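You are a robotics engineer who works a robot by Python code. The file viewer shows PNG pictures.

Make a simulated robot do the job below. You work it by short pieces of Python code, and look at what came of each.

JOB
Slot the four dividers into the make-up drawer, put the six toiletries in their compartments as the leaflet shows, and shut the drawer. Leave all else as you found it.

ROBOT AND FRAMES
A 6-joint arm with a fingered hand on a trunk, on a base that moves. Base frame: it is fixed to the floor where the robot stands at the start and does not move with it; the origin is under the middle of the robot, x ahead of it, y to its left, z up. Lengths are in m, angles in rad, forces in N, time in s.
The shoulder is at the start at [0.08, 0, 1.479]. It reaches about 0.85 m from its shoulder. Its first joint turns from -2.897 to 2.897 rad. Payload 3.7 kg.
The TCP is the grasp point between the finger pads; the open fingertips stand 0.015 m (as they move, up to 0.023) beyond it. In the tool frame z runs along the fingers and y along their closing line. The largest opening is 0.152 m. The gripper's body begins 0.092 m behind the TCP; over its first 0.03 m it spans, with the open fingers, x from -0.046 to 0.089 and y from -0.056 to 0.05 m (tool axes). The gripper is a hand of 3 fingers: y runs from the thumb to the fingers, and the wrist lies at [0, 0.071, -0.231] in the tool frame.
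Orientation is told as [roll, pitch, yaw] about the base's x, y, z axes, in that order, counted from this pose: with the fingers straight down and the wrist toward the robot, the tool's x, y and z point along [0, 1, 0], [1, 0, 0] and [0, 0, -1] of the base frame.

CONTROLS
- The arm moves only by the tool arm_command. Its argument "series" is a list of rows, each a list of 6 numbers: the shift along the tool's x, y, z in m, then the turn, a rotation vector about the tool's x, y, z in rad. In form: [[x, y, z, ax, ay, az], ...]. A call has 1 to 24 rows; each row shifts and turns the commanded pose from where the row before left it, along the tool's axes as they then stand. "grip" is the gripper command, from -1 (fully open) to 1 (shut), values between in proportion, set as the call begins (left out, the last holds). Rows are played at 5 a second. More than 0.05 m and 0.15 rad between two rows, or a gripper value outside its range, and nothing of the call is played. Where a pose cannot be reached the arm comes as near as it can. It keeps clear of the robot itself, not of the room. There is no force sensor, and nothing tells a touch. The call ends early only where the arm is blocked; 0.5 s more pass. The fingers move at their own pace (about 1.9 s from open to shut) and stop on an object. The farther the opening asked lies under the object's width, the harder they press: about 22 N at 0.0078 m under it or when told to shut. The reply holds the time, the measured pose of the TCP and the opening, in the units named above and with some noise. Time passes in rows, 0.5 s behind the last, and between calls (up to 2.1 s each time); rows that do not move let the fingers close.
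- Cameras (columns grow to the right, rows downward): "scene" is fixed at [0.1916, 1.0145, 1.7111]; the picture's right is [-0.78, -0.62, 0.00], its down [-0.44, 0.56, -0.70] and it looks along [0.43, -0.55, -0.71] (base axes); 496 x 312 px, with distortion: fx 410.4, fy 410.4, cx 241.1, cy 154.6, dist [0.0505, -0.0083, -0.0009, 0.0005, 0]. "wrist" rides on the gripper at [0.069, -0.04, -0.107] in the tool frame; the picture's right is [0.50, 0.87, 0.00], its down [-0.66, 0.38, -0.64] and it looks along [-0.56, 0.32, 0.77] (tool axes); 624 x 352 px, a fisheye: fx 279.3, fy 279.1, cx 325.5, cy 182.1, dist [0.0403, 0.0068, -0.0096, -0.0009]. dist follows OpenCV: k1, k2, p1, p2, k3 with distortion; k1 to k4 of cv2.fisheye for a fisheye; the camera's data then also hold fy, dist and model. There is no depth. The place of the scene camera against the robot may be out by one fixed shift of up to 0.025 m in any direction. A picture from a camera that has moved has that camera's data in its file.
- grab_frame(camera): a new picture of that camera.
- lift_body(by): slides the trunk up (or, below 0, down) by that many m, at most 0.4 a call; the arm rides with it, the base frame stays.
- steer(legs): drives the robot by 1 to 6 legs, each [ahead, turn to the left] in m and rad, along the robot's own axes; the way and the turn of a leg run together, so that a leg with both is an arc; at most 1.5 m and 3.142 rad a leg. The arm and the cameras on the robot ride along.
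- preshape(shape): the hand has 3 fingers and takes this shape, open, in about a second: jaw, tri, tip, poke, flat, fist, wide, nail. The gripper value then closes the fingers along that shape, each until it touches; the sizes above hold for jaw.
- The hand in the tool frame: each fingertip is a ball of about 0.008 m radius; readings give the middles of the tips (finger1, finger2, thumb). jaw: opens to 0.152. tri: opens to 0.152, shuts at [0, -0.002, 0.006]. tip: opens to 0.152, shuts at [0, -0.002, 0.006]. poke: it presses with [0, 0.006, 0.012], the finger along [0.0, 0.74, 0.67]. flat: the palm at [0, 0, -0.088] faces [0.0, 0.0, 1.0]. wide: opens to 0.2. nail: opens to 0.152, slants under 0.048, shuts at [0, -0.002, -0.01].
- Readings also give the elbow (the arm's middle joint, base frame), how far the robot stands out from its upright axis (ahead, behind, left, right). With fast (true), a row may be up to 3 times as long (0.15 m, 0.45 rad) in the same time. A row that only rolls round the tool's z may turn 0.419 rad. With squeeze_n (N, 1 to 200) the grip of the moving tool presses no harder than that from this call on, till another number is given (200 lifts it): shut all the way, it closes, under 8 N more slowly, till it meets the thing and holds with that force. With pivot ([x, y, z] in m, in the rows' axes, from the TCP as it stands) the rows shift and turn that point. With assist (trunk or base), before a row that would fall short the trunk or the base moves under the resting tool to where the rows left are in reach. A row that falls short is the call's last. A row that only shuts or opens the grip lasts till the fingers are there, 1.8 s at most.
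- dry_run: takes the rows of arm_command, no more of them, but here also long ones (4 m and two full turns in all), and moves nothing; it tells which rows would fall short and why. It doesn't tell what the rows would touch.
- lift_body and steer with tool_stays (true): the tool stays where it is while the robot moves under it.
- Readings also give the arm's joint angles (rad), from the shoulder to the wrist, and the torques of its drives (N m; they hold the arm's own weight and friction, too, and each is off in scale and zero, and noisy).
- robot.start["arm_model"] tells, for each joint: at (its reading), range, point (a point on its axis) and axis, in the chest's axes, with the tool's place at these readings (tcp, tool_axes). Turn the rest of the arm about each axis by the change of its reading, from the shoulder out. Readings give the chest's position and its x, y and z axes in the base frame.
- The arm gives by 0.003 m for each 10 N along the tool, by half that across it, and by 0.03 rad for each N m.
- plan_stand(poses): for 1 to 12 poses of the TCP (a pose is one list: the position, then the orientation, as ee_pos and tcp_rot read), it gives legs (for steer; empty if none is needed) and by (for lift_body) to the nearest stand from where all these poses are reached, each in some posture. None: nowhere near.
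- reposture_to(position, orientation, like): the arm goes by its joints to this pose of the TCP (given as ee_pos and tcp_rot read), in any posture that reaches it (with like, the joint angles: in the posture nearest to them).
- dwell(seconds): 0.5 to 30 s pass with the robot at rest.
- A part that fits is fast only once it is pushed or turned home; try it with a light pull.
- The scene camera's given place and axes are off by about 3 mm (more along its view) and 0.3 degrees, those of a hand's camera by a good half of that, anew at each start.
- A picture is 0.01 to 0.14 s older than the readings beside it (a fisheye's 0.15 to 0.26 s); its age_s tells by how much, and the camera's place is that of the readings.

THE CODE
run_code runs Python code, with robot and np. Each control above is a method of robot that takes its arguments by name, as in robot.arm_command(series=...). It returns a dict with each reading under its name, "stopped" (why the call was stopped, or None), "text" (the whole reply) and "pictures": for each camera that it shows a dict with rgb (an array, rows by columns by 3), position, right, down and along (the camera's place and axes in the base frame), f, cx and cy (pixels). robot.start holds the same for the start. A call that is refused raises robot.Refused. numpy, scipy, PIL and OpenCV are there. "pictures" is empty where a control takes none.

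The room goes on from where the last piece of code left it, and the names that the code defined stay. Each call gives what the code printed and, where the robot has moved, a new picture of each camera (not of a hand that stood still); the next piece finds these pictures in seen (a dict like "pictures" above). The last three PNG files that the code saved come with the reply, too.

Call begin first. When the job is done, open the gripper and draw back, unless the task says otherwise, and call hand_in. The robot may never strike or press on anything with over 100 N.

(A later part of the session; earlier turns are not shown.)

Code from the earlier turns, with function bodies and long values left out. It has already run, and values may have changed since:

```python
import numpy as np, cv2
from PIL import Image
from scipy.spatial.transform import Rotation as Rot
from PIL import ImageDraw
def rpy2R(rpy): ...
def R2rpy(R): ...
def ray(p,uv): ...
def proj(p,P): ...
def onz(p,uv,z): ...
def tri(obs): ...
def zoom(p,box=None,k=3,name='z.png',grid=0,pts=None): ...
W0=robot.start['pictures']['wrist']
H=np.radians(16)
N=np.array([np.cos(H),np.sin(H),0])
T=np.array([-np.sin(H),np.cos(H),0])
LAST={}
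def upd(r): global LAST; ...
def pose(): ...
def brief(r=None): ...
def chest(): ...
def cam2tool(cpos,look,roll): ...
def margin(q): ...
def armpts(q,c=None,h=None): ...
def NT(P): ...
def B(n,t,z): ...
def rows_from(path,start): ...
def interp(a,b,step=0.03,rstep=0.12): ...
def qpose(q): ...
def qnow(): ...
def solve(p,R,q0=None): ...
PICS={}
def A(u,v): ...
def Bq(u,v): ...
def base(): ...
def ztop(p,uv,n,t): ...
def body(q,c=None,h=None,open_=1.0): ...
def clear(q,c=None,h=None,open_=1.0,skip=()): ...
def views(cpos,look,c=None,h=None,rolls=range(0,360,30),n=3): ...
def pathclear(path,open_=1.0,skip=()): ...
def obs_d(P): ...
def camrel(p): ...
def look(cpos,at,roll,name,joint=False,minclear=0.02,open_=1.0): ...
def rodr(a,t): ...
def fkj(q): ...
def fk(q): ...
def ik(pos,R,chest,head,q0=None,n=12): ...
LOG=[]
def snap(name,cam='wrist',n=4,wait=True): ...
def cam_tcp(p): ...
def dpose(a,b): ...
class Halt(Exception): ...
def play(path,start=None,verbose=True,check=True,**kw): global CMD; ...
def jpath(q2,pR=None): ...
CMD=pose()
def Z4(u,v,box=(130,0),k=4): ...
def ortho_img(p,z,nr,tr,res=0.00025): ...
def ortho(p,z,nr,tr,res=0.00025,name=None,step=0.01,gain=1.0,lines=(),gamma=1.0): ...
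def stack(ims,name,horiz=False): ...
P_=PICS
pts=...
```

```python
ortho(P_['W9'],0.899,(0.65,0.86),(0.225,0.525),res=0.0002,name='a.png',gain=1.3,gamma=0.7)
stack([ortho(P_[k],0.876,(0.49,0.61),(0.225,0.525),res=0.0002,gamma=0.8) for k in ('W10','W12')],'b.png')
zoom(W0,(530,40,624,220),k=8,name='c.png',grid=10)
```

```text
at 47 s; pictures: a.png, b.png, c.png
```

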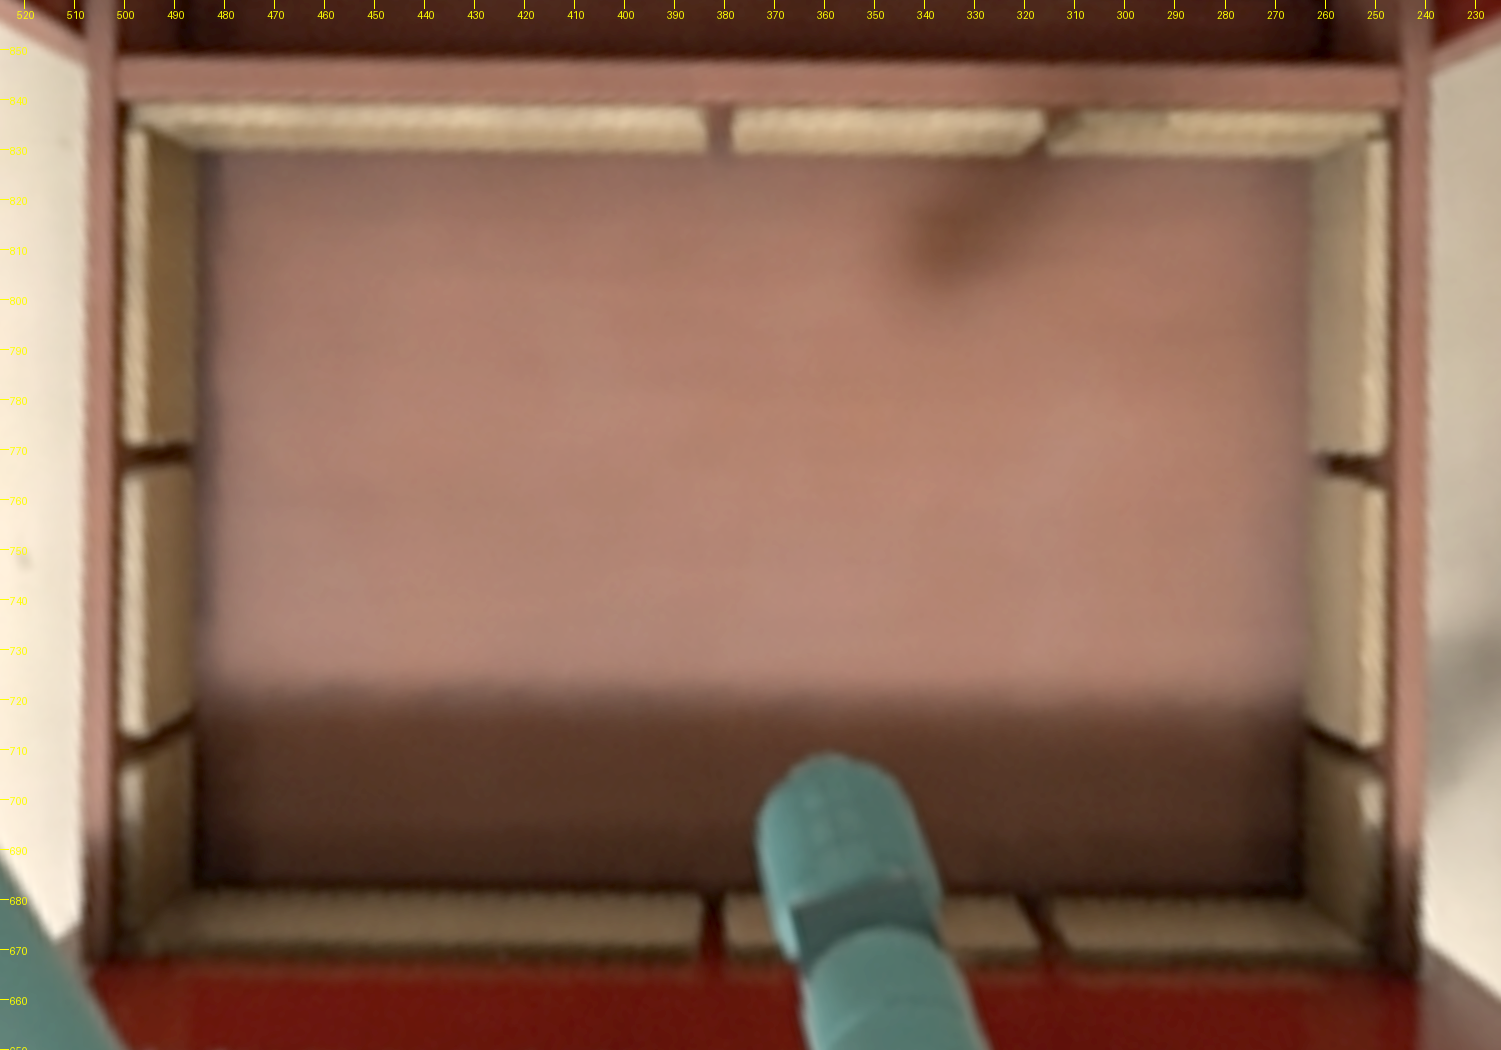

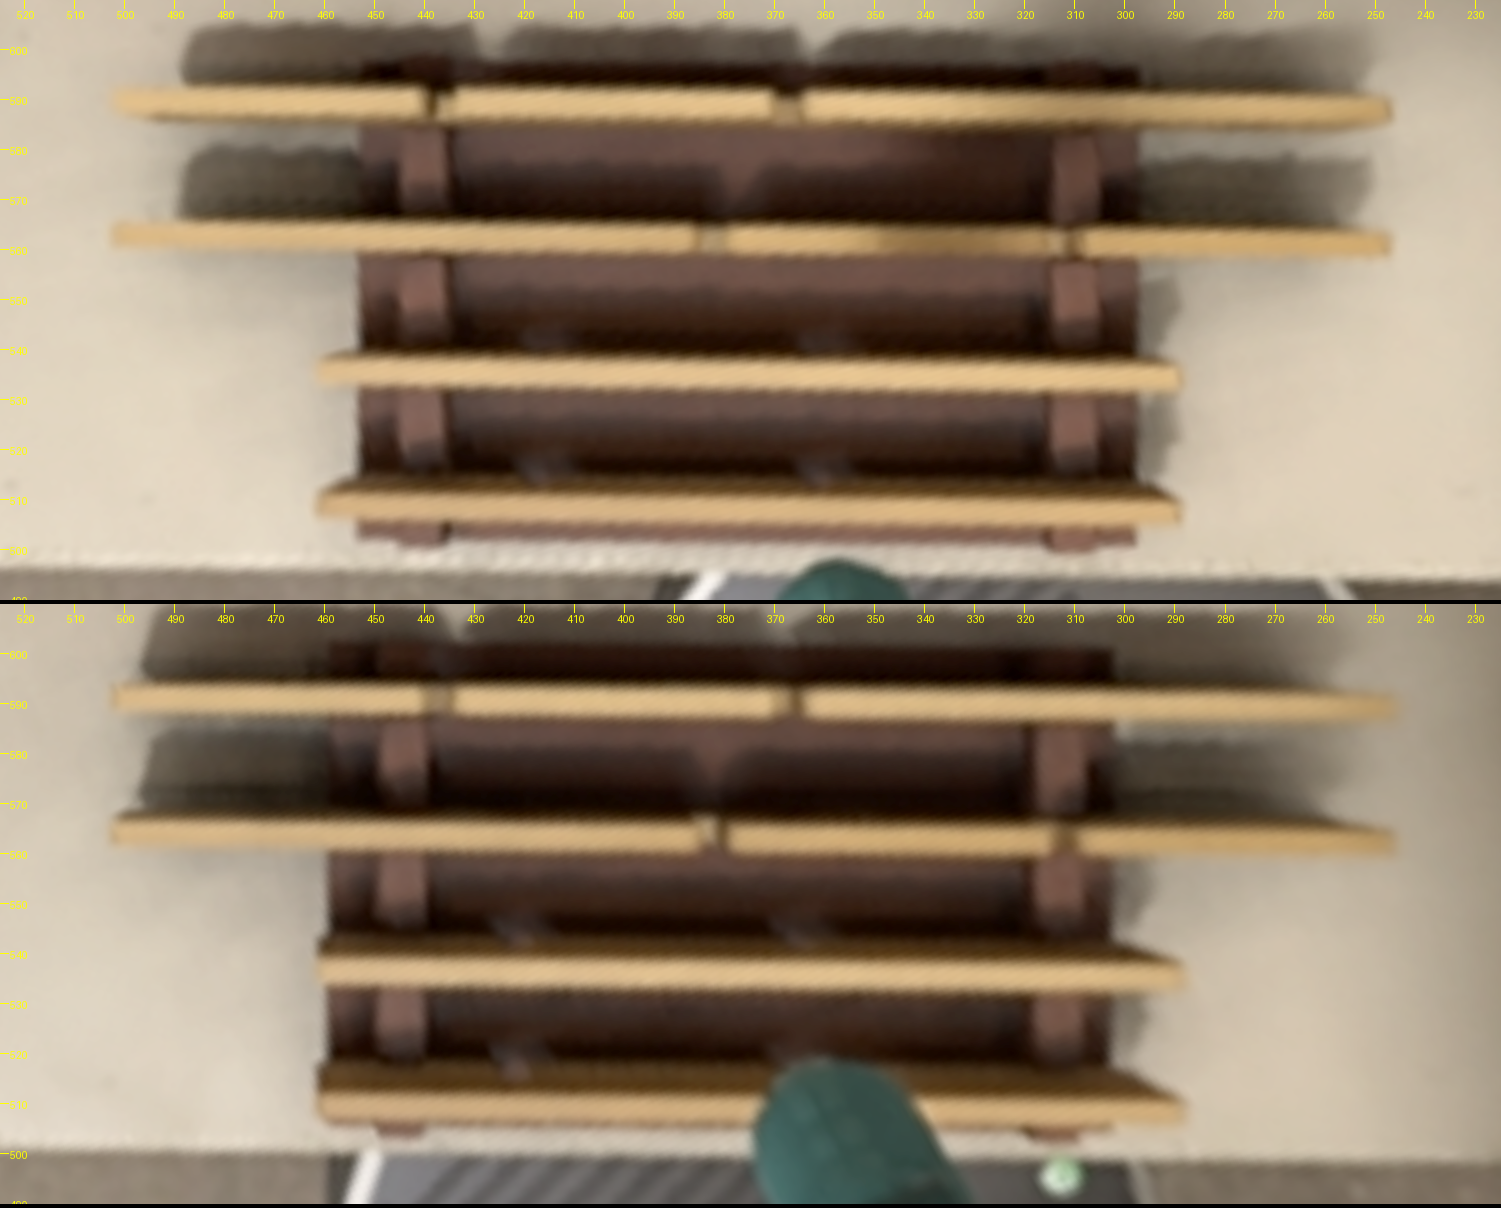

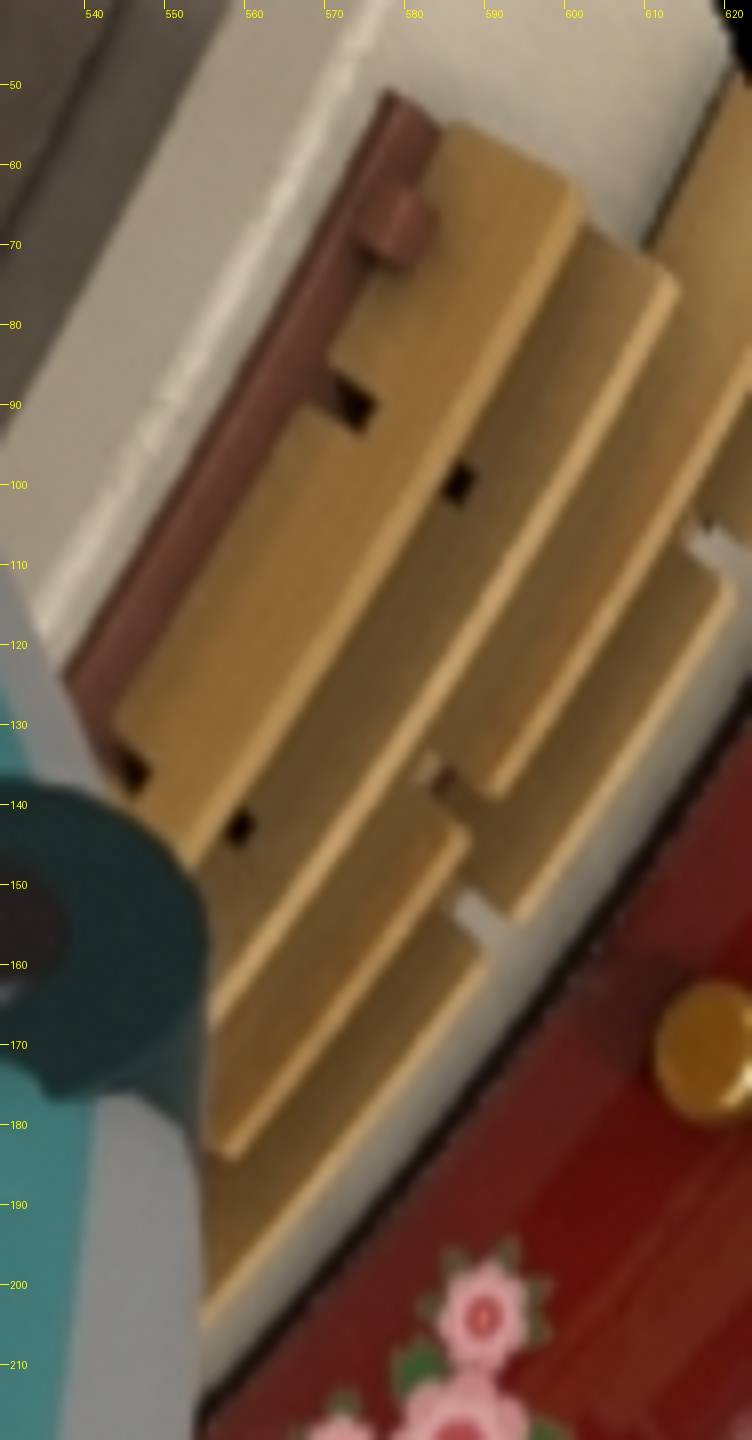

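```python
from scipy.sparse import lil_matrix
PICS['W0']=W0
names=['W1','W2','W3','W4','W5','W6','W7','W8','W10','W11','W12','W14','W9','W13']
# hand mask (open jaw)
hm=np.full((352,624),255,np.uint8)
cv2.fillPoly(hm,[np.array([(125,60),(195,55),(195,110),(175,180),(230,320),(230,352),(115,352),(100,170)]),np.array([(465,60),(530,60),(562,150),(562,260),(540,352),(438,352),(462,260),(485,170)]),np.array([(308,240),(350,240),(352,330),(308,330)]),np.array([(200,352),(260,322),(420,318),(470,352)])],0)
yy,xx=np.mgrid[:352,:624]; hm[np.hypot(xx-325.5,yy-182)>300]=0
sift=cv2.SIFT_create(contrastThreshold=0.012)
FE={}
def feats(n,mask=hm):
    g=cv2.cvtColor(PICS[n]['rgb'],cv2.COLOR_RGB2GRAY); g=cv2.resize(g,None,fx=2,fy=2,interpolation=cv2.INTER_CUBIC)
    kp,de=sift.detectAndCompute(g,cv2.resize(mask,None,fx=2,fy=2,interpolation=cv2.INTER_NEAREST))
    uv=np.array([k.pt for k in kp]); uv=(uv-0.25+0.5)/2-0.5; sz=np.array([k.size for k in kp])/2
    ok=sz<9
    FE[n]=(uv[ok],de[ok],ray(PICS[n],uv[ok]))
for n in names: feats(n)
print({n:len(FE[n][0]) for n in names})
bf=cv2.BFMatcher()
par={}
def find(a):
    while par.setdefault(a,a)!=a: a=par[a]
    return a
for i,a in enumerate(names):
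    for b in names[i+1:]:
        m=bf.knnMatch(FE[a][1],FE[b][1],k=2); bl=PICS[b]['position']-PICS[a]['position']
        for x,y in m:
            if x.distance>0.75*y.distance or x.distance>260: continue
            da,db=FE[a][2][x.queryIdx],FE[b][2][x.trainIdx]; nn=np.cross(bl,da); nn/=np.linalg.norm(nn)
            if abs(nn@db)<0.012: par[find((a,x.queryIdx))]=find((b,x.trainIdx))
tr={}
for k in list(par): tr.setdefault(find(k),[]).append(k)
TR=[];X0=[]
for t in tr.values():
    if len({a for a,_ in t})!=len(t) or len(t)<2: continue
    obs=[(a,FE[a][0][i]) for a,i in t]
    ds=np.array([FE[a][2][i] for a,i in t])
    if (ds@ds.T).min()>np.cos(np.radians(4)): continue
    X,e=tri([(PICS[a],uv) for a,uv in obs]); x=NT(X)
    if 0.62<x[0]<0.86 and 0.22<x[1]<0.53 and x[2]>0.85 and x[2]<0.945: obs=[o for o in obs if o[0] not in('W1','W2','W3','W4','W5','W6','W7')]
    if len(obs)>=2 and np.abs(e).max()<3 and np.linalg.norm(X)<3 and X[2]>-0.1: TR.append(obs);X0.append(X)
print(len(TR),sum(len(t) for t in TR),{n:sum(any(a==n for a,_ in t) for t in TR) for n in names})
```

```text
{'W1': 1911, 'W2': 2270, 'W3': 1313, 'W4': 1040, 'W5': 1620, 'W6': 1939, 'W7': 1098, 'W8': 1628, 'W10': 1504, 'W11': 1488, 'W12': 1130, 'W14': 1286, 'W9': 1556, 'W13': 1483}
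1312 3683 {'W1': 427, 'W2': 350, 'W3': 384, 'W4': 126, 'W5': 371, 'W6': 356, 'W7': 154, 'W8': 314, 'W10': 230, 'W11': 219, 'W12': 146, 'W14': 228, 'W9': 252, 'W13': 126}
at 47 s; pictures: none, as the robot has not moved
```

```python
def adj(p,d,m=np.zeros(6)):
    # d: world shift(3), world rot(3); m: mount shift/rot in camera axes
    M=np.array([p['right'],p['down'],p['along']]).T; U,_,Vt=np.linalg.svd(M); M=U@Vt
    M2=Rot.from_rotvec(d[3:]).as_matrix()@M@Rot.from_rotvec(m[3:]).as_matrix()
    q=dict(p); q['position']=p['position']+d[:3]+M@m[:3]; q['right'],q['down'],q['along']=M2.T; return q
def BA(names,TR,X0,sp=0.0006,sr=0.0017,verbose=True):
    nc=len(names); ci={n:i for i,n in enumerate(names)}
    ob={n:([],[]) for n in names}
    for j,t in enumerate(TR):
        for a,uv in t: ob[a][0].append(j); ob[a][1].append(uv)
    ob={n:(np.array(v[0]),np.array(v[1])) for n,v in ob.items()}
    X=np.array(X0).copy(); d=np.zeros((nc,6)); m=np.zeros(6)
    sd=np.r_[[sp]*3,[sr]*3]; sm=np.r_[[0.0015]*3,[0.003]*3]; sig=0.3
    for it in range(15):
        npar=6*nc+6; Ha=np.zeros((npar,npar)); ga=np.zeros(npar)
        Hp=np.zeros((len(X),3,3)); gp=np.zeros((len(X),3)); Hc=np.zeros((len(X),npar,3)); allr=[]
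        for n in names:
            i=ci[n]; js,uv=ob[n]; c=adj(PICS[n],d[i],m); u0=proj(c,X[js]).reshape(-1,2); r=uv-u0
            e=np.linalg.norm(r,axis=1); allr.append(e); s=max(0.4,2.0*0.6**it); w=1/(1+(e/s)**2)/sig**2
            Jc=np.zeros((len(js),2,12)); Jp=np.zeros((len(js),2,3))
            for k in range(6):
                dd=np.zeros(6); dd[k]=1e-5
                Jc[:,:,k]=(proj(adj(PICS[n],d[i]+dd,m),X[js])-u0)/1e-5
                Jc[:,:,6+k]=(proj(adj(PICS[n],d[i],m+dd),X[js])-u0)/1e-5
            Jp=-Jc[:,:,:3]
            idx=np.r_[6*i:6*i+6,6*nc:6*nc+6]
            Ha[np.ix_(idx,idx)]+=np.einsum('n,nia,nib->ab',w,Jc,Jc); ga[idx]+=np.einsum('n,nia,ni->a',w,Jc,r)
            np.add.at(Hp,js,np.einsum('n,nia,nib->nab',w,Jp,Jp)); np.add.at(gp,js,np.einsum('n,nia,ni->na',w,Jp,r))
            Hc[js[:,None],idx[None,:]]+=np.einsum('n,nia,nib->nab',w,Jc,Jp)
        pri=np.r_[np.tile(1/sd**2,nc),1/sm**2]; Ha+=np.diag(pri); ga-=pri*np.r_[d.ravel(),m]
        Hi=np.linalg.inv(Hp+np.eye(3)*1.0); Y=Hc@Hi
        S=Ha-np.einsum('nab,ncb->ac',Y,Hc); g=ga-np.einsum('nab,nb->a',Y,gp)
        dx=np.linalg.solve(S,g); d+=dx[:-6].reshape(nc,6); m+=dx[-6:]
        X+=np.einsum('nab,nb->na',Hi,gp-np.einsum('nab,a->nb',Hc,dx))
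    if verbose:
        print('median resid',np.median(np.concatenate(allr)))
        print('mount',np.round(m[:3]*1000,2),np.round(np.degrees(m[3:]),3),'+-',np.round(np.sqrt(np.diag(np.linalg.inv(S)))[-6:]*[1000,1000,1000,57,57,57],2))
        for n in names: print(n,np.round(d[ci[n],:3]*1000,2),np.round(np.degrees(d[ci[n],3:]),3))
    return {n:adj(PICS[n],d[ci[n]],m) for n in names},X,m
ADJ,XX,MNT=BA(names,TR,X0)
for k,o in pts.items():
    X,e=tri([(ADJ[n],Z4(*uv)) for n,uv in o]); print(k,np.round(NT(X)*1000,1),*e)
```

```text
median resid 0.1277341880591082
mount [-1.93  0.66 -0.21] [ 0.025 -0.083 -0.153] +- [0.62 0.62 0.59 0.07 0.05 0.06]
W1 [ 0.32 -0.7  -0.25] [-0.037  0.103 -0.054]
W2 [-0.22  0.31 -0.26] [ 0.019 -0.047  0.03 ]
W3 [0.15 0.97 0.44] [-0.046  0.027 -0.141]
W4 [-0.46 -0.05 -0.38] [0.031 0.115 0.081]
W5 [-0.18 -0.31  1.2 ] [ 0.058 -0.042 -0.031]
W6 [ 0.3  -0.62  0.4 ] [ 0.026 -0.098  0.078]
W7 [0.74 0.1  0.52] [ 0.019  0.002 -0.002]
W8 [-1.    0.11 -0.79] [ 0.009 -0.002  0.012]
W10 [-0.46 -0.31  0.76] [ 0.041 -0.113 -0.024]
W11 [ 1.08  0.68 -0.57] [-0.014 -0.038 -0.021]
W12 [-0.37  0.31 -0.68] [-0.007 -0.069  0.008]
W14 [-0.42 -0.79 -0.16] [-0.051  0.101 -0.016]
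W9 [ 0.97 -0.14 -0.59] [ 0.004 -0.004  0.099]
W13 [-0.45  0.45  0.37] [0.06  0.059 0.024]
L1l [588.6 504.5 875.4] [ 0.4 -0.4] [-0.5  0.4]
L1r [588.1 246.7 873.6] [ 0.5 -0.5] [-0.5  0.3]
L2l [561.6 505.  875.4] [ 0.2 -0.2] [-0.3  0.2]
L2r [560.9 247.2 873.9] [ 0.2 -0.2] [-0.2  0.1]
S1l [534.5 462.8 876.6] [ 0.2 -0.2] [-0.2  0.1]
S1r [534.  289.4 873. ] [ 0.3 -0.3] [-0.3  0.2]
S2l [507.7 462.7 878.2] [ 0.2 -0.2] [-0.2  0.2]
S2r [506.4 289.  871.9] [ 0.2 -0.3] [-0.2  0.2]
n11 [588.6 439.2 879.4] [ 0.2 -0.2] [-0.2  0.1]
n12 [588.4 369.7 876.2] [ 0.2 -0.2] [-0.2  0.1]
n21 [561.9 384.5 875.4] [ 0.3 -0.3] [-0.3  0.2]
n22 [560.6 311.2 870.2] [-0.2  0.2] [ 0.2 -0.1]
sLb [767.7 501.7 892.1] [0.1 0.2] [-0.1 -0.2]
sLf [708.  501.  896.7] [0.4 0.6] [-0.2 -0.8]
sRb [766.5 248.1 892.4] [-0.5 -0.8] [0.3 0.7]
sRf [707.4 248.9 894.3] [-0.1 -0.2] [0.1 0.2]
sB1 [837.1 383.6 896.8] [-0.1 -0.1] [0.  0.1]
sB2 [837.5 314.1 893.9] [-0.  -0.1] [0.  0.1]
fTL [664.8 523.  937.4] [ 0.2 -0.2] [-0.2  0.2]
floorBL [833.  497.  870.4] [0.4 0.7] [-0.2 -0.8]
floorBR [834.2 253.2 866.8] [-0.6 -1. ] [0.4 0.9]
wallBL [847.4 503.8 898.1] [-0.2 -0.3] [0.1 0.4]
spot [657.9 535.3 847.5] [ 0.1 -0.1] [-0.2  0.1]
spot2 [741.7 545.7 851.2] [-0.1 -0.1] [0.  0.1]
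at 47 s; pictures: none, as the robot has not moved
```

```python
RAW={n:PICS[n] for n in names}
def corner_views(ns,z,spots,hw=0.014,res=0.0001,name='a.png',gain=1.4,gamma=0.7,src=None):
    src=src or ADJ
    rows=[]
    for n in ns:
        ims=[ortho(src[n],z,(a-hw,a+hw),(b-hw,b+hw),res=res,step=0.005,gain=gain,gamma=gamma,lines=[[(a-0.002,b),(a+0.002,b)],[(a,b-0.002),(a,b+0.002)]]) for a,b in spots]
        o=Image.new('RGB',(sum(i.width+4 for i in ims),ims[0].height)); x=0
        for i in ims: o.paste(i,(x,0)); x+=i.width+4
        rows.append(o)
    stack(rows,name)
corner_views(['W7','W8','W9','W14','W13'],0.895,[(0.768,0.502),(0.708,0.502),(0.767,0.249),(0.707,0.249),(0.837,0.383),(0.837,0.314)],hw=0.013)
for n in ('W7','W8','W9','W14','W13'): print(n,NT(ADJ[n]['position']))
```

```text
W7 [0.7021 0.383  1.1378]
W8 [0.6992 0.3831 1.1802]
W9 [0.7779 0.3826 1.1801]
W14 [0.6979 0.4627 1.179 ]
W13 [0.6969 0.2926 1.1913]
at 47 s; pictures: a.png
```

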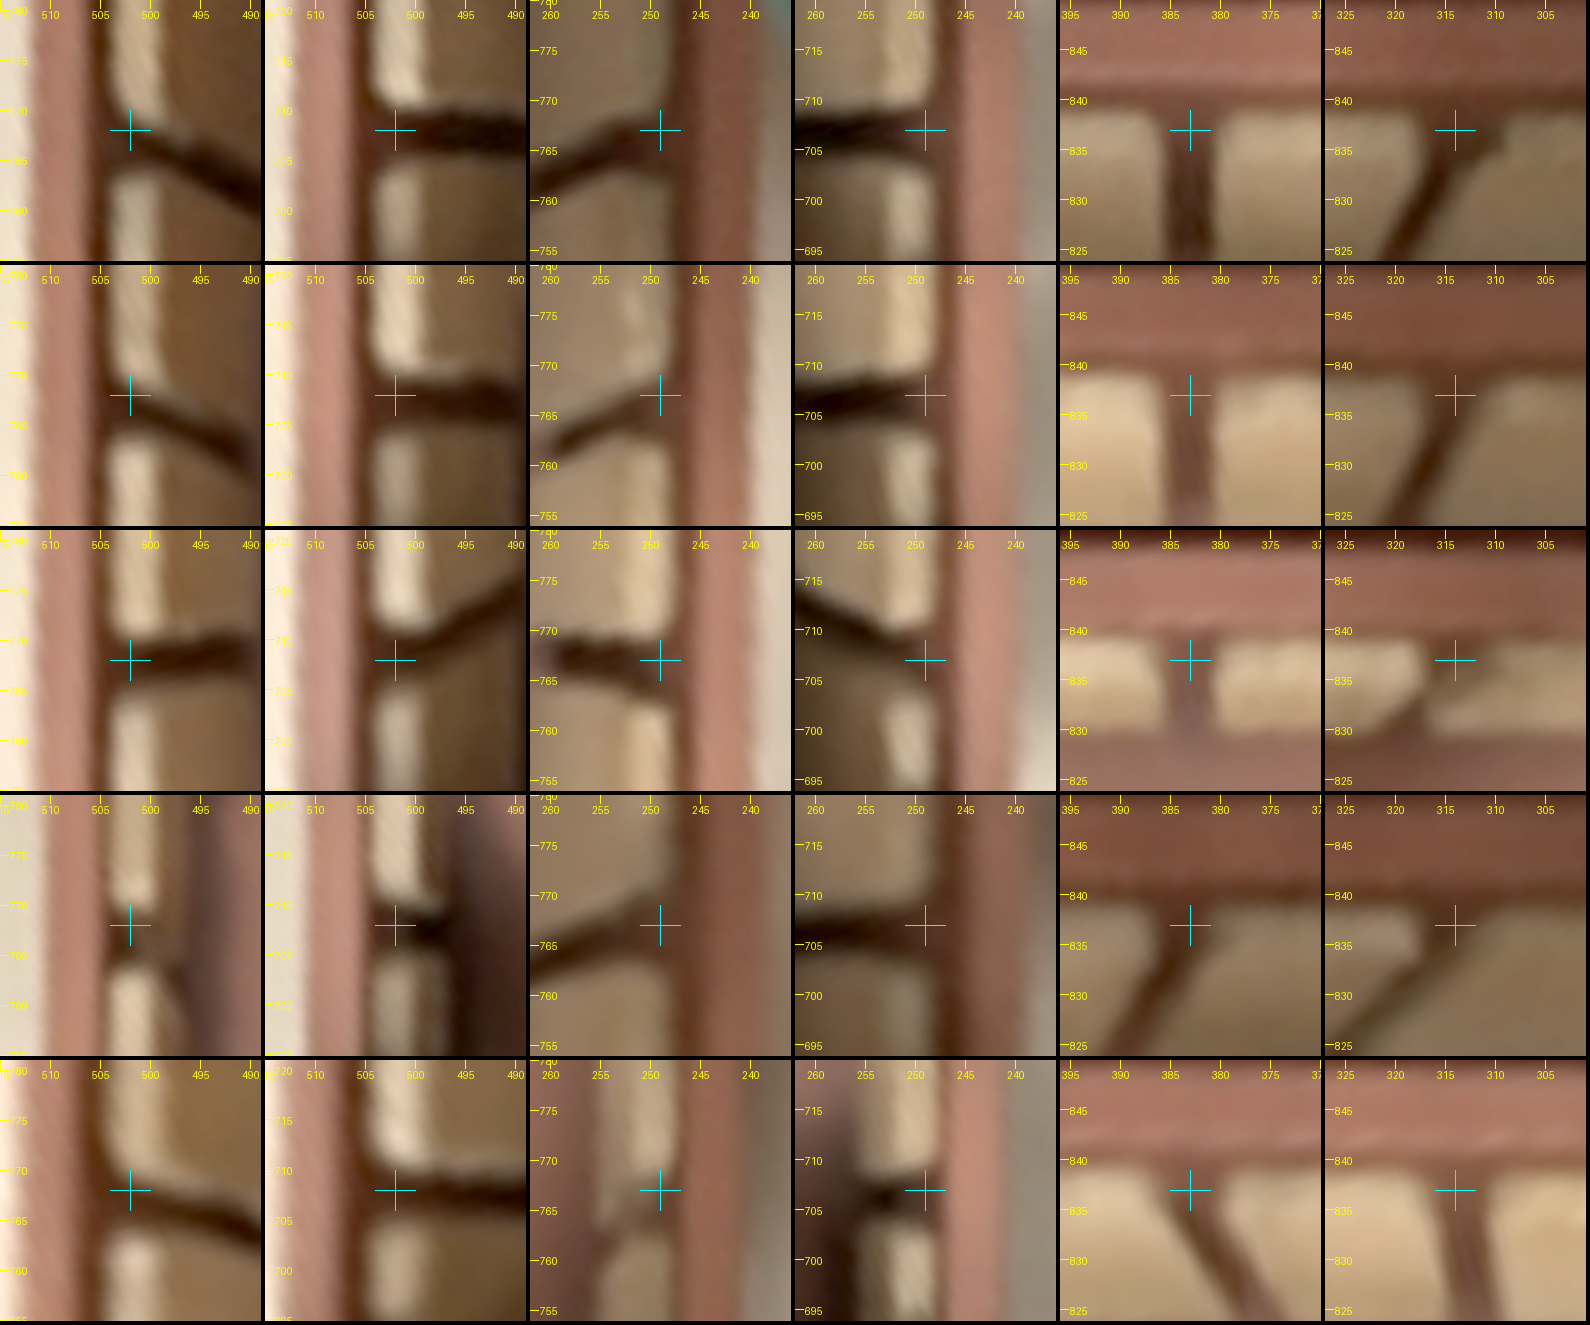

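```python
_snap2=snap
def snap(name,cam='wrist',n=4,wait=True):
    p=_snap2(name,cam,n,wait)
    if cam=='wrist':
        q=adj(p,np.zeros(6),MNT); q['raw']=p; PICS[name]=q; return q
    return p
HT=H-np.radians(0.17)
def TR_(yaw,tx=0,ty=0):
    # table yaw (deg), then tilts about the tool's own x and y (deg)
    return rpy2R([0,0,HT+np.radians(yaw)])@Rot.from_euler('y',ty,degrees=True).as_matrix()@Rot.from_euler('x',tx,degrees=True).as_matrix()
def go(p,R=None,joint=False,step=0.03,rstep=0.12,minclear=None,open_=1.0,skip=(),q=None,**kw):
    st=CMD or pose(); R=st[1] if R is None else R; p=np.array(p,float)
    if joint:
        q=solve(p,R) if q is None else q
        if q is None: raise Halt('no IK')
        path=jpath(q,(p,R))
    else: path=interp(st,(p,R),step,rstep)
    if minclear is not None:
        pc=pathclear(path,open_,skip)
        if isinstance(pc[0],str) or pc[0][1]<minclear: raise Halt(str(pc))
    return play(path,st,**kw)
def steer(legs,**kw):
    global CMD
    r=upd(robot.steer(legs=[[float(a),float(np.radians(b))] for a,b in legs],**kw)); CMD=None
    if r['stopped']: print('STOPPED',r['stopped'])
    upd(robot.dwell(seconds=0.5)); CMD=pose(); base(); print(np.round(LAST['joint angles'],2)); return r
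go(B(0.62,0.38,1.07),joint=True,minclear=0.02)
go(B(0.60,0.376,1.02),TR_(180),joint=True,minclear=0.02)
steer([[0,-45]],tool_stays=True)
```

```text
NOTE ["joints allow a turn about the tool's z of: [0.873, -1.396]"]
t 47.8 NT [0.6184 0.3807 1.0704] w 0.1518 q [ 0.92 -0.19  0.    2.04  1.35 -1.22  1.44] err [-1.7  0.2  0.4] [-0.05 -0.17  0.03]
NOTE ["joints allow a turn about the tool's z of: [4.538, -1.222]"]
NOTE ["joints allow a turn about the tool's z of: [1.047, -0.175]"]
t 56.8 NT [0.5996 0.3759 1.0204] w 0.1518 q [ 0.38  0.11  0.    2.02 -0.26 -1.47 -2.78] err [-0.3 -0.2  0.4] [0.22 0.06 0.07]
base NT [0.189 0.19 ] head(table) deg 0.6 chest [0.1883 0.1919 1.4785] tcp [0.6008 0.3756 1.0195]
[-0.61  0.13  0.    1.99 -0.39 -1.52 -2.62]
at 64 s; pictures: scene, wrist
```

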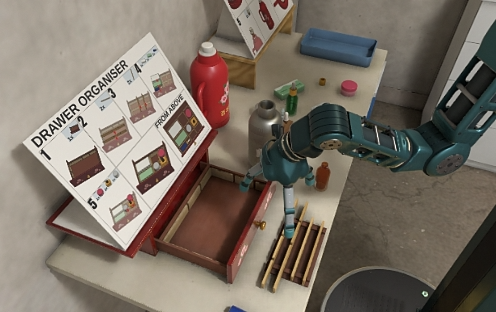

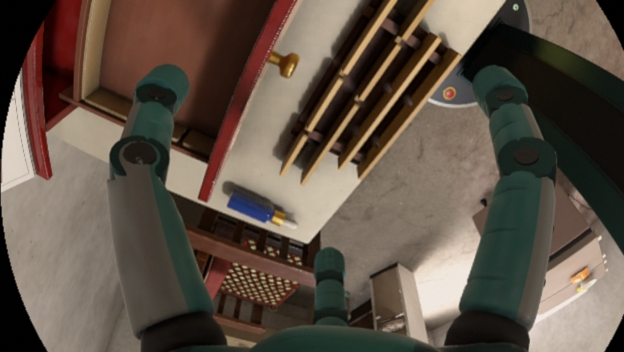

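```python
steer([[0.04,0]],tool_stays=True)
snap('V0')
def grip(g,rows=1,**kw):
    r=upd(robot.arm_command(series=[[0.]*6]*rows,grip=float(g),**kw))
    print('grip',g,'w',r['gripper_width'],r['fingertips'],r['stopped']); return r
for g in (-0.5,0,0.3,0.5,0.7,0.8,0.85,0.9,1.0):
    grip(g)
    if g in(0.5,0.85,1.0): snap('J%g'%g); snap('SJ%g'%g,'scene')
stack([Image.fromarray(PICS[k]['rgb']).crop((150,0,520,352)).resize((740,704),Image.BICUBIC) for k in ('J0.85','J1')],'a.png',True)
zoom(PICS['SJ0.85'],(230,110,350,240),k=8,name='b.png',grid=10)
```

```text
base NT [0.228 0.191] head(table) deg 0.6 chest [0.2264 0.1918 1.4794] tcp [0.5999 0.376  1.0195]
[-0.69  0.04  0.    2.09 -0.44 -1.57 -2.56]
grip -0.5 w 0.1072 [[0.0535, 0.0296, 0.0068], [-0.0516, 0.0293, 0.0059], [0.0004, -0.0633, 0.0065]] None
grip 0 w 0.0757 [[0.0384, 0.0228, 0.0062], [-0.0396, 0.0228, 0.0053], [0.0001, -0.0472, 0.0054]] None
grip 0.3 w 0.0529 [[0.03, 0.0167, 0.0056], [-0.0298, 0.0169, 0.0058], [0.0001, -0.0353, 0.0062]] None
grip 0.5 w 0.0344 [[0.0178, 0.0097, 0.0046], [-0.0185, 0.0107, 0.0034], [-0.0005, -0.0224, 0.0045]] None
grip 0.7 w 0.0235 [[0.0111, 0.006, 0.0031], [-0.012, 0.0066, 0.0032], [-0.0005, -0.0152, 0.0032]] None
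grip 0.8 w 0.0157 [[0.0129, 0.0075, 0.0047], [-0.0121, 0.0072, 0.005], [-0.0002, -0.0152, 0.0056]] None
grip 0.85 w 0.0113 [[0.0059, 0.0035, 0.0024], [-0.0072, 0.0037, 0.0031], [-0.0003, -0.0086, 0.003]] None
grip 0.9 w 0.0095 [[0.0086, 0.0055, 0.0052], [-0.0091, 0.0045, 0.0058], [-0.0009, -0.0105, 0.0057]] None
grip 1.0 w 0.0002 [[0.0061, 0.0032, 0.0063], [-0.0064, 0.0028, 0.0062], [0.0, -0.0067, 0.0062]] None
at 80 s; pictures: scene, wrist, a.png, b.png
```

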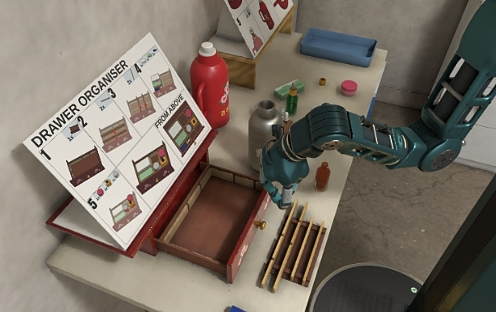

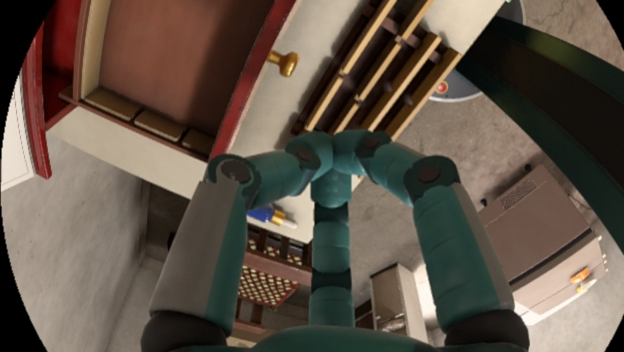

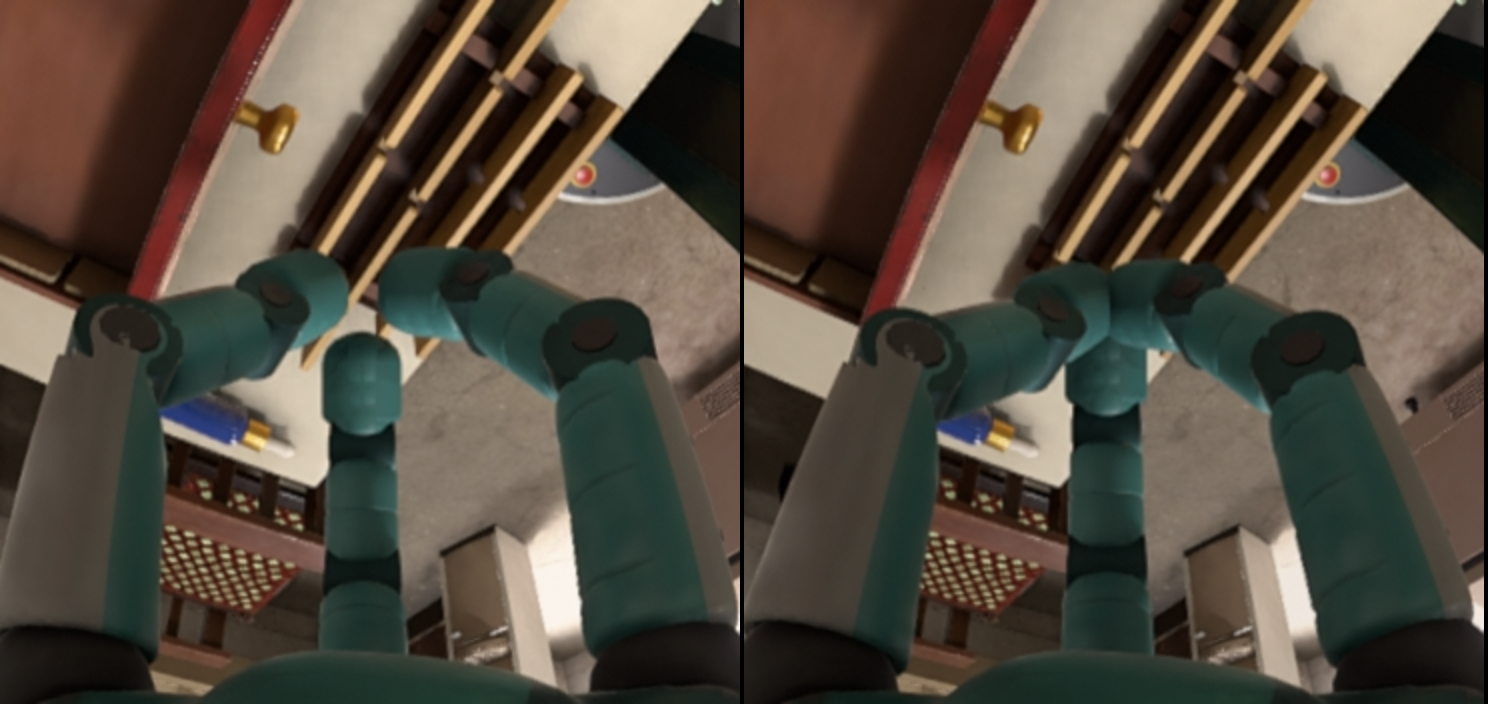

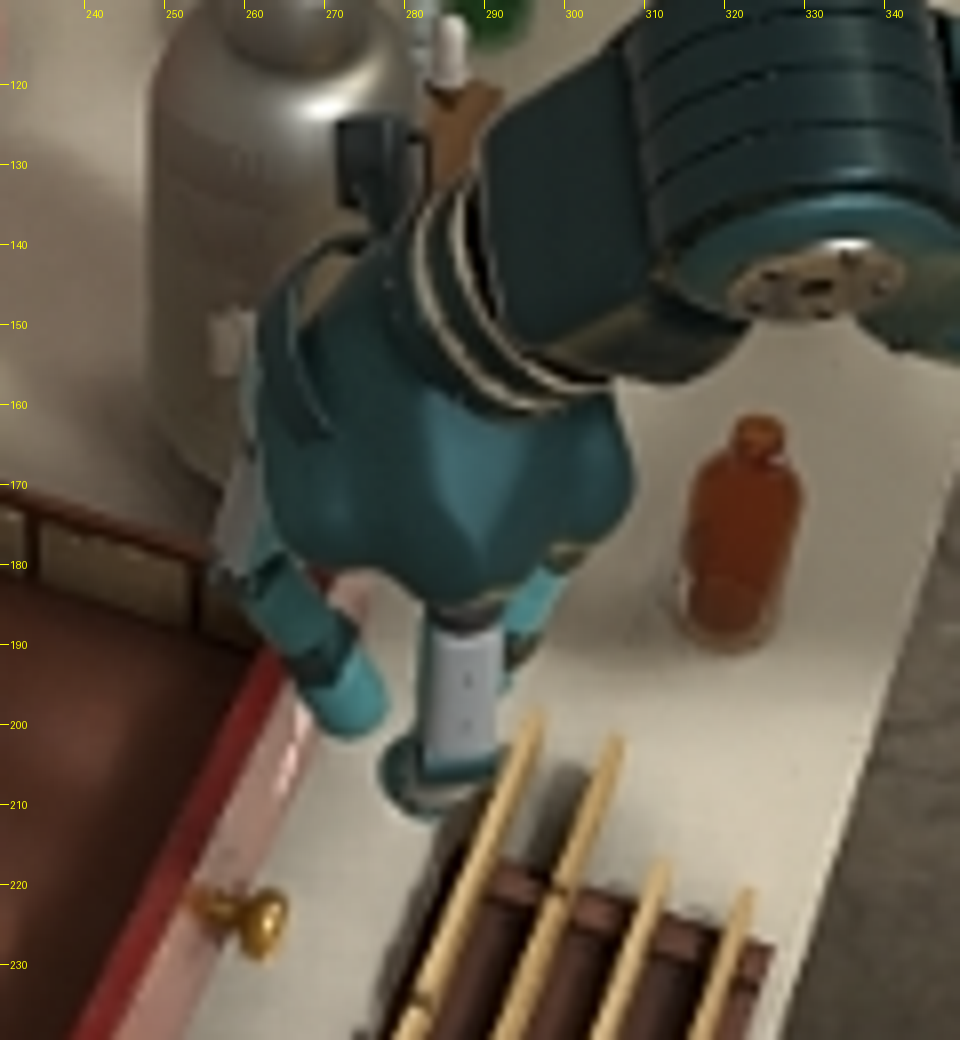

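```python
def tool_ray(p,uv):
    P,R=cam_tcp(p['raw']); return R.T@(p['position']-P),R.T@ray(p,uv)
p=PICS['J0.85']
for nm,uv in (('PIP',(150+130/2,328/2)),('DIP',(150+277/2,290/2)),('PIP outer',(150+78/2,325/2)),('tip inner',(150+348/2,290/2)),('tip low',(150+305/2,250/2))):
    o,d=tool_ray(p,uv)
    for x in (0.009,0.0):
        print(nm,x,np.round((o+d*(x-o[0])/d[0])*1000,1))
grip(0.75)
for _ in range(4):
    r=upd(robot.dwell(seconds=0.5)); print(r['gripper_width'],r['fingertips'])
p=snap('J0.75')
P,R=cam_tcp(p['raw'])
uv=proj(p,[P+R@np.array(t) for t in LAST['fingertips']])
zoom(p,(190,100,480,260),k=5,name='a.png',grid=10,pts=uv)
print([camrel(x) for x in LOG[-8:]])
```

```text
PIP 0.009 [  9.  -45.2 -40.7]
PIP 0.0 [  0.  -46.  -30.7]
DIP 0.009 [  9.  -23.  -13.3]
DIP 0.0 [  0.  -20.4   0.9]
PIP outer 0.009 [  9.  -52.5 -44.7]
PIP outer 0.0 [  0.  -54.3 -35.3]
tip inner 0.009 [ 9.  -6.8 -0.8]
tip inner 0.0 [ 0.  -1.8 15.3]
tip low 0.009 [  9.  -18.4   7.5]
tip low 0.0 [  0.  -15.1  24.9]
grip 0.75 w 0.0195 [[0.0151, 0.0076, 0.0059], [-0.0151, 0.0086, 0.006], [-0.0004, -0.0176, 0.0054]] None
0.0196 [[0.015, 0.009, 0.0062], [-0.0151, 0.0086, 0.006], [-0.0004, -0.0176, 0.0054]]
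0.0196 [[0.015, 0.009, 0.0062], [-0.0151, 0.0086, 0.006], [-0.0004, -0.0176, 0.0054]]
0.0196 [[0.015, 0.009, 0.0062], [-0.0151, 0.0086, 0.006], [-0.0004, -0.0176, 0.0054]]
0.0196 [[0.015, 0.009, 0.0062], [-0.0151, 0.0086, 0.006], [-0.0004, -0.0176, 0.0054]]
[(array([  68.6,  -40.3, -107.1]), array([0.16, 0.1 , 0.12])), (array([  69.8,  -39.4, -106.1]), array([ 0.19,  0.02, -0.06])), (array([  68.8,  -38.8, -107.1]), array([ 0.13,  0.16, -0.08])), (array([  69.8,  -41. , -107.3]), array([ 0.28,  0.19, -0.06])), (array([  69. ,  -40.1, -106.9]), array([ 0.3 ,  0.31, -0.06])), (array([  69. ,  -40.1, -106.9]), array([ 0.3 ,  0.31, -0.06])), (array([  69. ,  -40.1, -106.9]), array([ 0.3 ,  0.31, -0.06])), (array([  69. ,  -40.1, -106.9]), array([ 0.3 ,  0.31, -0.06]))]
at 84 s; pictures: scene, wrist, a.png
```

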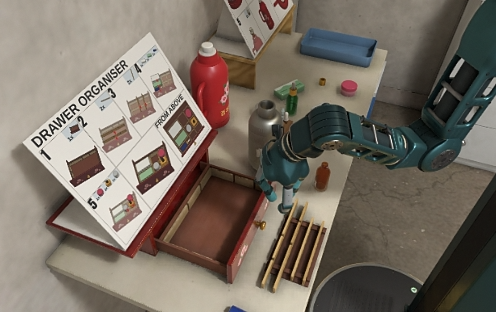

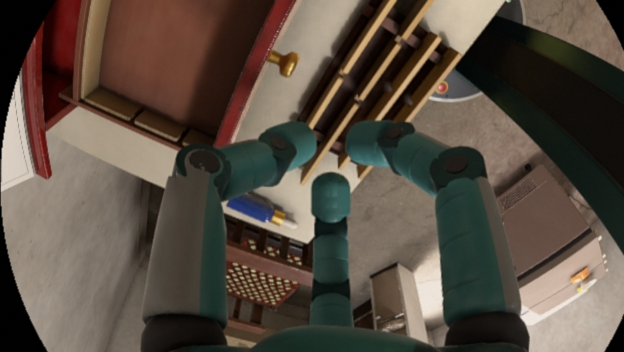

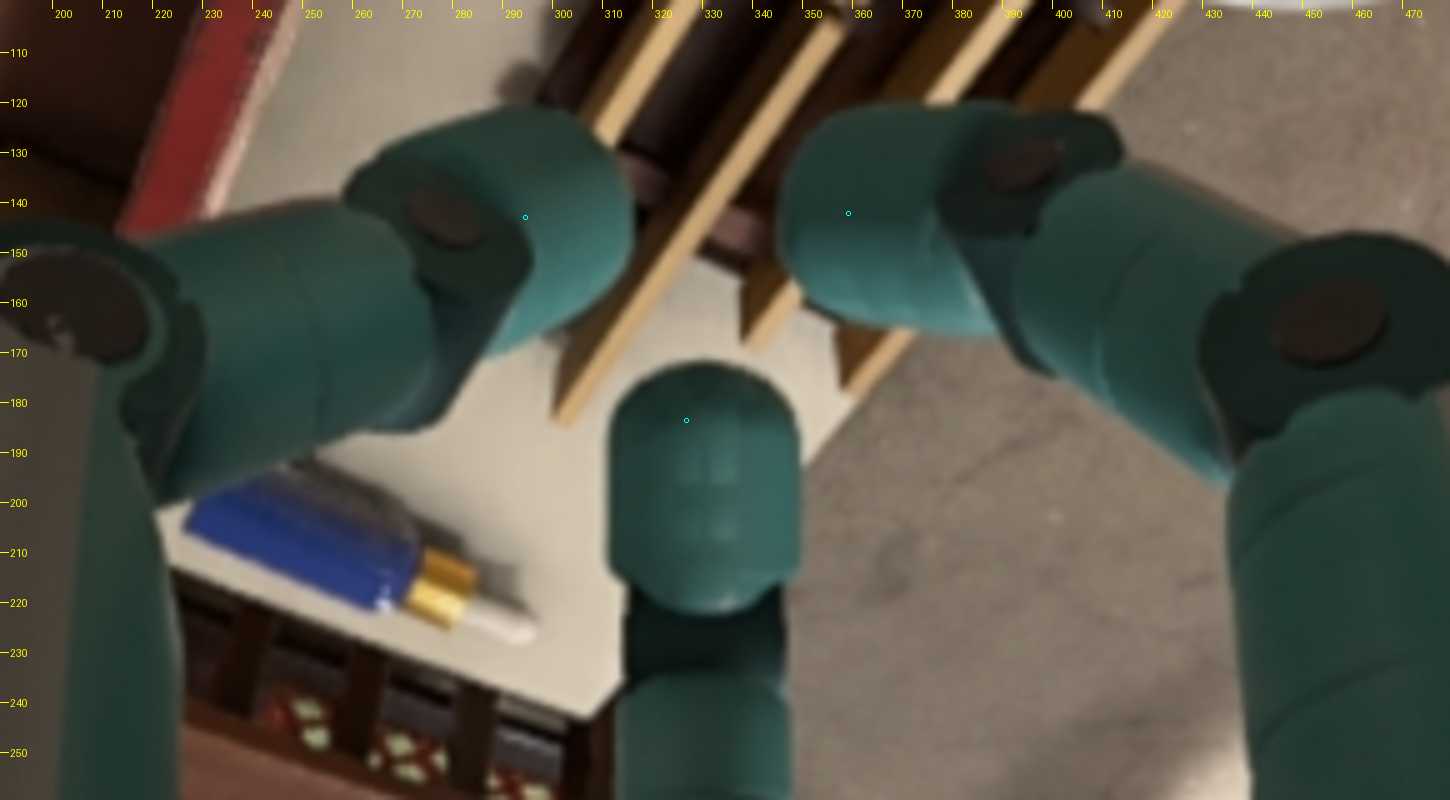

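```python
seenp={}
for p in LOG: seenp[tuple(p['position'])]=p
L_=list(seenp.values()); print(len(L_))
CP=np.mean([p['tcp'][1].T@(p['position']-p['tcp'][0]) for p in L_],0)
Ms=np.mean([p['tcp'][1].T@np.array([p['right'],p['down'],p['along']]).T for p in L_],0); U,_,Vt=np.linalg.svd(Ms); CM=U@Vt
CP=0.5*(CP+np.array([0.069,-0.04,-0.107]))
print(CP,CM.T)
CPT=CP+CM@MNT[:3]; CMT=CM@Rot.from_rotvec(MNT[3:]).as_matrix(); print(CPT)
TOOLCAM=dict(PICS['J0.75']); TOOLCAM['position']=CPT; TOOLCAM['right'],TOOLCAM['down'],TOOLCAM['along']=CMT.T
r_=0.0176; tips=np.array([[r_*.866,r_*.5,.006],[-r_*.866,r_*.5,.006],[0,-r_,.006]]); print(proj(TOOLCAM,tips))
X=NT(XX); sel=(X[:,0]>0.84)&(X[:,0]<1.05)&(X[:,1]>0.19)&(X[:,1]<0.57)&(X[:,2]>0.975)&(X[:,2]<1.22)
Y=X[sel]
for _ in range(4):
    co=np.linalg.lstsq(np.c_[np.ones(len(Y)),Y[:,1]-0.376,Y[:,2]-1.0],Y[:,0],rcond=None)[0]; e=Y[:,0]-np.c_[np.ones(len(Y)),Y[:,1]-0.376,Y[:,2]-1.0]@co; Y=Y[np.abs(e)<max(2*np.median(np.abs(e)),0.001)*1.5]
print('leaflet n = ',co,len(Y))
for nm,o in {'cabtopL':[('W9',Z4(82,208)),('W13',(224,24))],'leafBL':[('W9',Z4(104,138)),('W1',A(567,275))]}.items():
    print(nm,NT(tri([(ADJ[a],b) for a,b in o])[0]))
def stand(n,t,hd,z=1.479): return B(n,t,z),H+np.radians(hd)
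def reach(st,poses,q0=None,show=True):
    c,h=st; out=[]
    for nm,p,R in poses:
        s=ik(p,R,c,h,q0=[0,.2,0,1.5,-.5,-1.3,-2.],n=6)
        s=[q for q in s if q[5]<0]; s.sort(key=margin)
        out.append(s[-1] if s else None)
        if show: print('  ',nm,(np.round(s[-1],2),round(margin(s[-1]),2)) if s else None)
    return out
poses=[('pickL1',B(0.588,0.376,0.876),TR_(60)),('liftL1',B(0.588,0.376,0.93),TR_(60)),('pickS2',B(0.507,0.376,0.876),TR_(60)),('liftS2',B(0.507,0.376,0.92),TR_(60)),('front',B(0.707,0.376,0.896),TR_(60)),('frontUp',B(0.707,0.376,0.975),TR_(60)),('back',B(0.767,0.376,0.896),TR_(240)),('backUp',B(0.767,0.376,0.96),TR_(240)),('S',B(0.74,0.314,0.896),TR_(150))]
for st in ((0.22,0.65,0),(0.25,0.70,-20),(0.28,0.75,-30),(0.22,0.72,-30)):
    print(st); reach(stand(*st),poses)
```

```text
6
[ 0.0691 -0.0399 -0.1069] [[ 0.5     0.866   0.0011]
 [-0.6629  0.3836 -0.643 ]
 [-0.5573  0.3207  0.7659]]
[ 0.0678 -0.0414 -0.1075]
[[362.1321 142.8025]
 [329.7495 184.6076]
 [298.4307 142.5189]]
leaflet n =  [0.8922 0.0035 0.578 ] 449
cabtopL [0.8516 0.5844 0.9547]
leafBL [0.8695 0.5821 0.9587]
(0.22, 0.65, 0)
   pickL1 (array([ 0.58,  0.28,  0.  ,  1.21, -0.7 , -1.48, -1.57]), np.float64(0.53))
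   liftL1 (array([ 0.58,  0.26,  0.  ,  1.45, -0.7 , -1.64, -1.7 ]), np.float64(0.36))
   pickS2 (array([ 0.72,  0.08,  0.  ,  1.5 , -0.69, -1.45, -1.72]), np.float64(0.46))
   liftS2 (array([ 0.72,  0.07,  0.  ,  1.67, -0.68, -1.58, -1.83]), np.float64(0.43))
   front (array([ 0.45,  0.76,  0.  ,  0.43, -0.72, -1.33, -1.26]), np.float64(0.39))
   frontUp (array([ 0.45,  0.62,  0.  ,  1.02, -0.7 , -1.68, -1.56]), np.float64(0.33))
   back None
   backUp None
   S (array([ 0.67,  0.69,  0.  ,  0.58,  0.17, -0.58,  2.89]), np.float64(0.11))
(0.25, 0.7, -20)
   pickL1 (array([ 0.32,  0.26,  0.  ,  1.25, -0.7 , -1.43, -1.64]), np.float64(0.58))
   liftL1 (array([ 0.32,  0.24,  0.  ,  1.48, -0.69, -1.6 , -1.78]), np.float64(0.41))
   pickS2 (array([ 0.48,  0.07,  0.  ,  1.5 , -0.68, -1.38, -1.8 ]), np.float64(0.45))
   liftS2 (array([ 0.48,  0.06,  0.  ,  1.68, -0.66, -1.51, -1.91]), np.float64(0.44))
   front (array([ 0.16,  0.66,  0.  ,  0.64, -0.72, -1.37, -1.38]), np.float64(0.61))
   frontUp (array([ 0.16,  0.58,  0.  ,  1.1 , -0.7 , -1.66, -1.63]), np.float64(0.34))
   back None
   backUp None
   S (array([ 0.39,  0.66,  0.  ,  0.64,  0.23, -0.63,  2.79]), np.float64(0.22))
(0.28, 0.75, -30)
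   pickL1 (array([ 0.26,  0.28,  0.  ,  1.22, -0.69, -1.35, -1.72]), np.float64(0.66))
   liftL1 (array([ 0.26,  0.26,  0.  ,  1.45, -0.67, -1.52, -1.86]), np.float64(0.49))
   pickS2 (array([ 0.43,  0.11,  0.  ,  1.45, -0.65, -1.29, -1.9 ]), np.float64(0.49))
   liftS2 (array([ 0.43,  0.1 ,  0.  ,  1.63, -0.63, -1.43, -2.01]), np.float64(0.48))
   front (array([ 0.08,  0.65,  0.  ,  0.65, -0.72, -1.32, -1.46]), np.float64(0.62))
   frontUp (array([ 0.08,  0.57,  0.  ,  1.11, -0.7 , -1.61, -1.7 ]), np.float64(0.4))
   back None
   backUp None
   S (array([ 0.31,  0.73,  0.  ,  0.49,  0.36, -0.58,  2.6 ]), np.float64(0.4))
(0.22, 0.72, -30)
   pickL1 (array([ 0.1 ,  0.38,  0.  ,  1.07, -0.71, -1.41, -1.57]), np.float64(0.6))
   liftL1 (array([ 0.1 ,  0.35,  0.  ,  1.32, -0.69, -1.58, -1.71]), np.float64(0.43))
   pickS2 (array([ 0.24,  0.16,  0.  ,  1.38, -0.69, -1.4 , -1.74]), np.float64(0.54))
   liftS2 (array([ 0.24,  0.15,  0.  ,  1.56, -0.68, -1.53, -1.85]), np.float64(0.47))
   front None
   frontUp (array([-0.03,  0.73,  0.  ,  0.81, -0.7 , -1.57, -1.53]), np.float64(0.44))
   back None
   backUp None
   S None
at 84 s; pictures: none, as the robot has not moved
```

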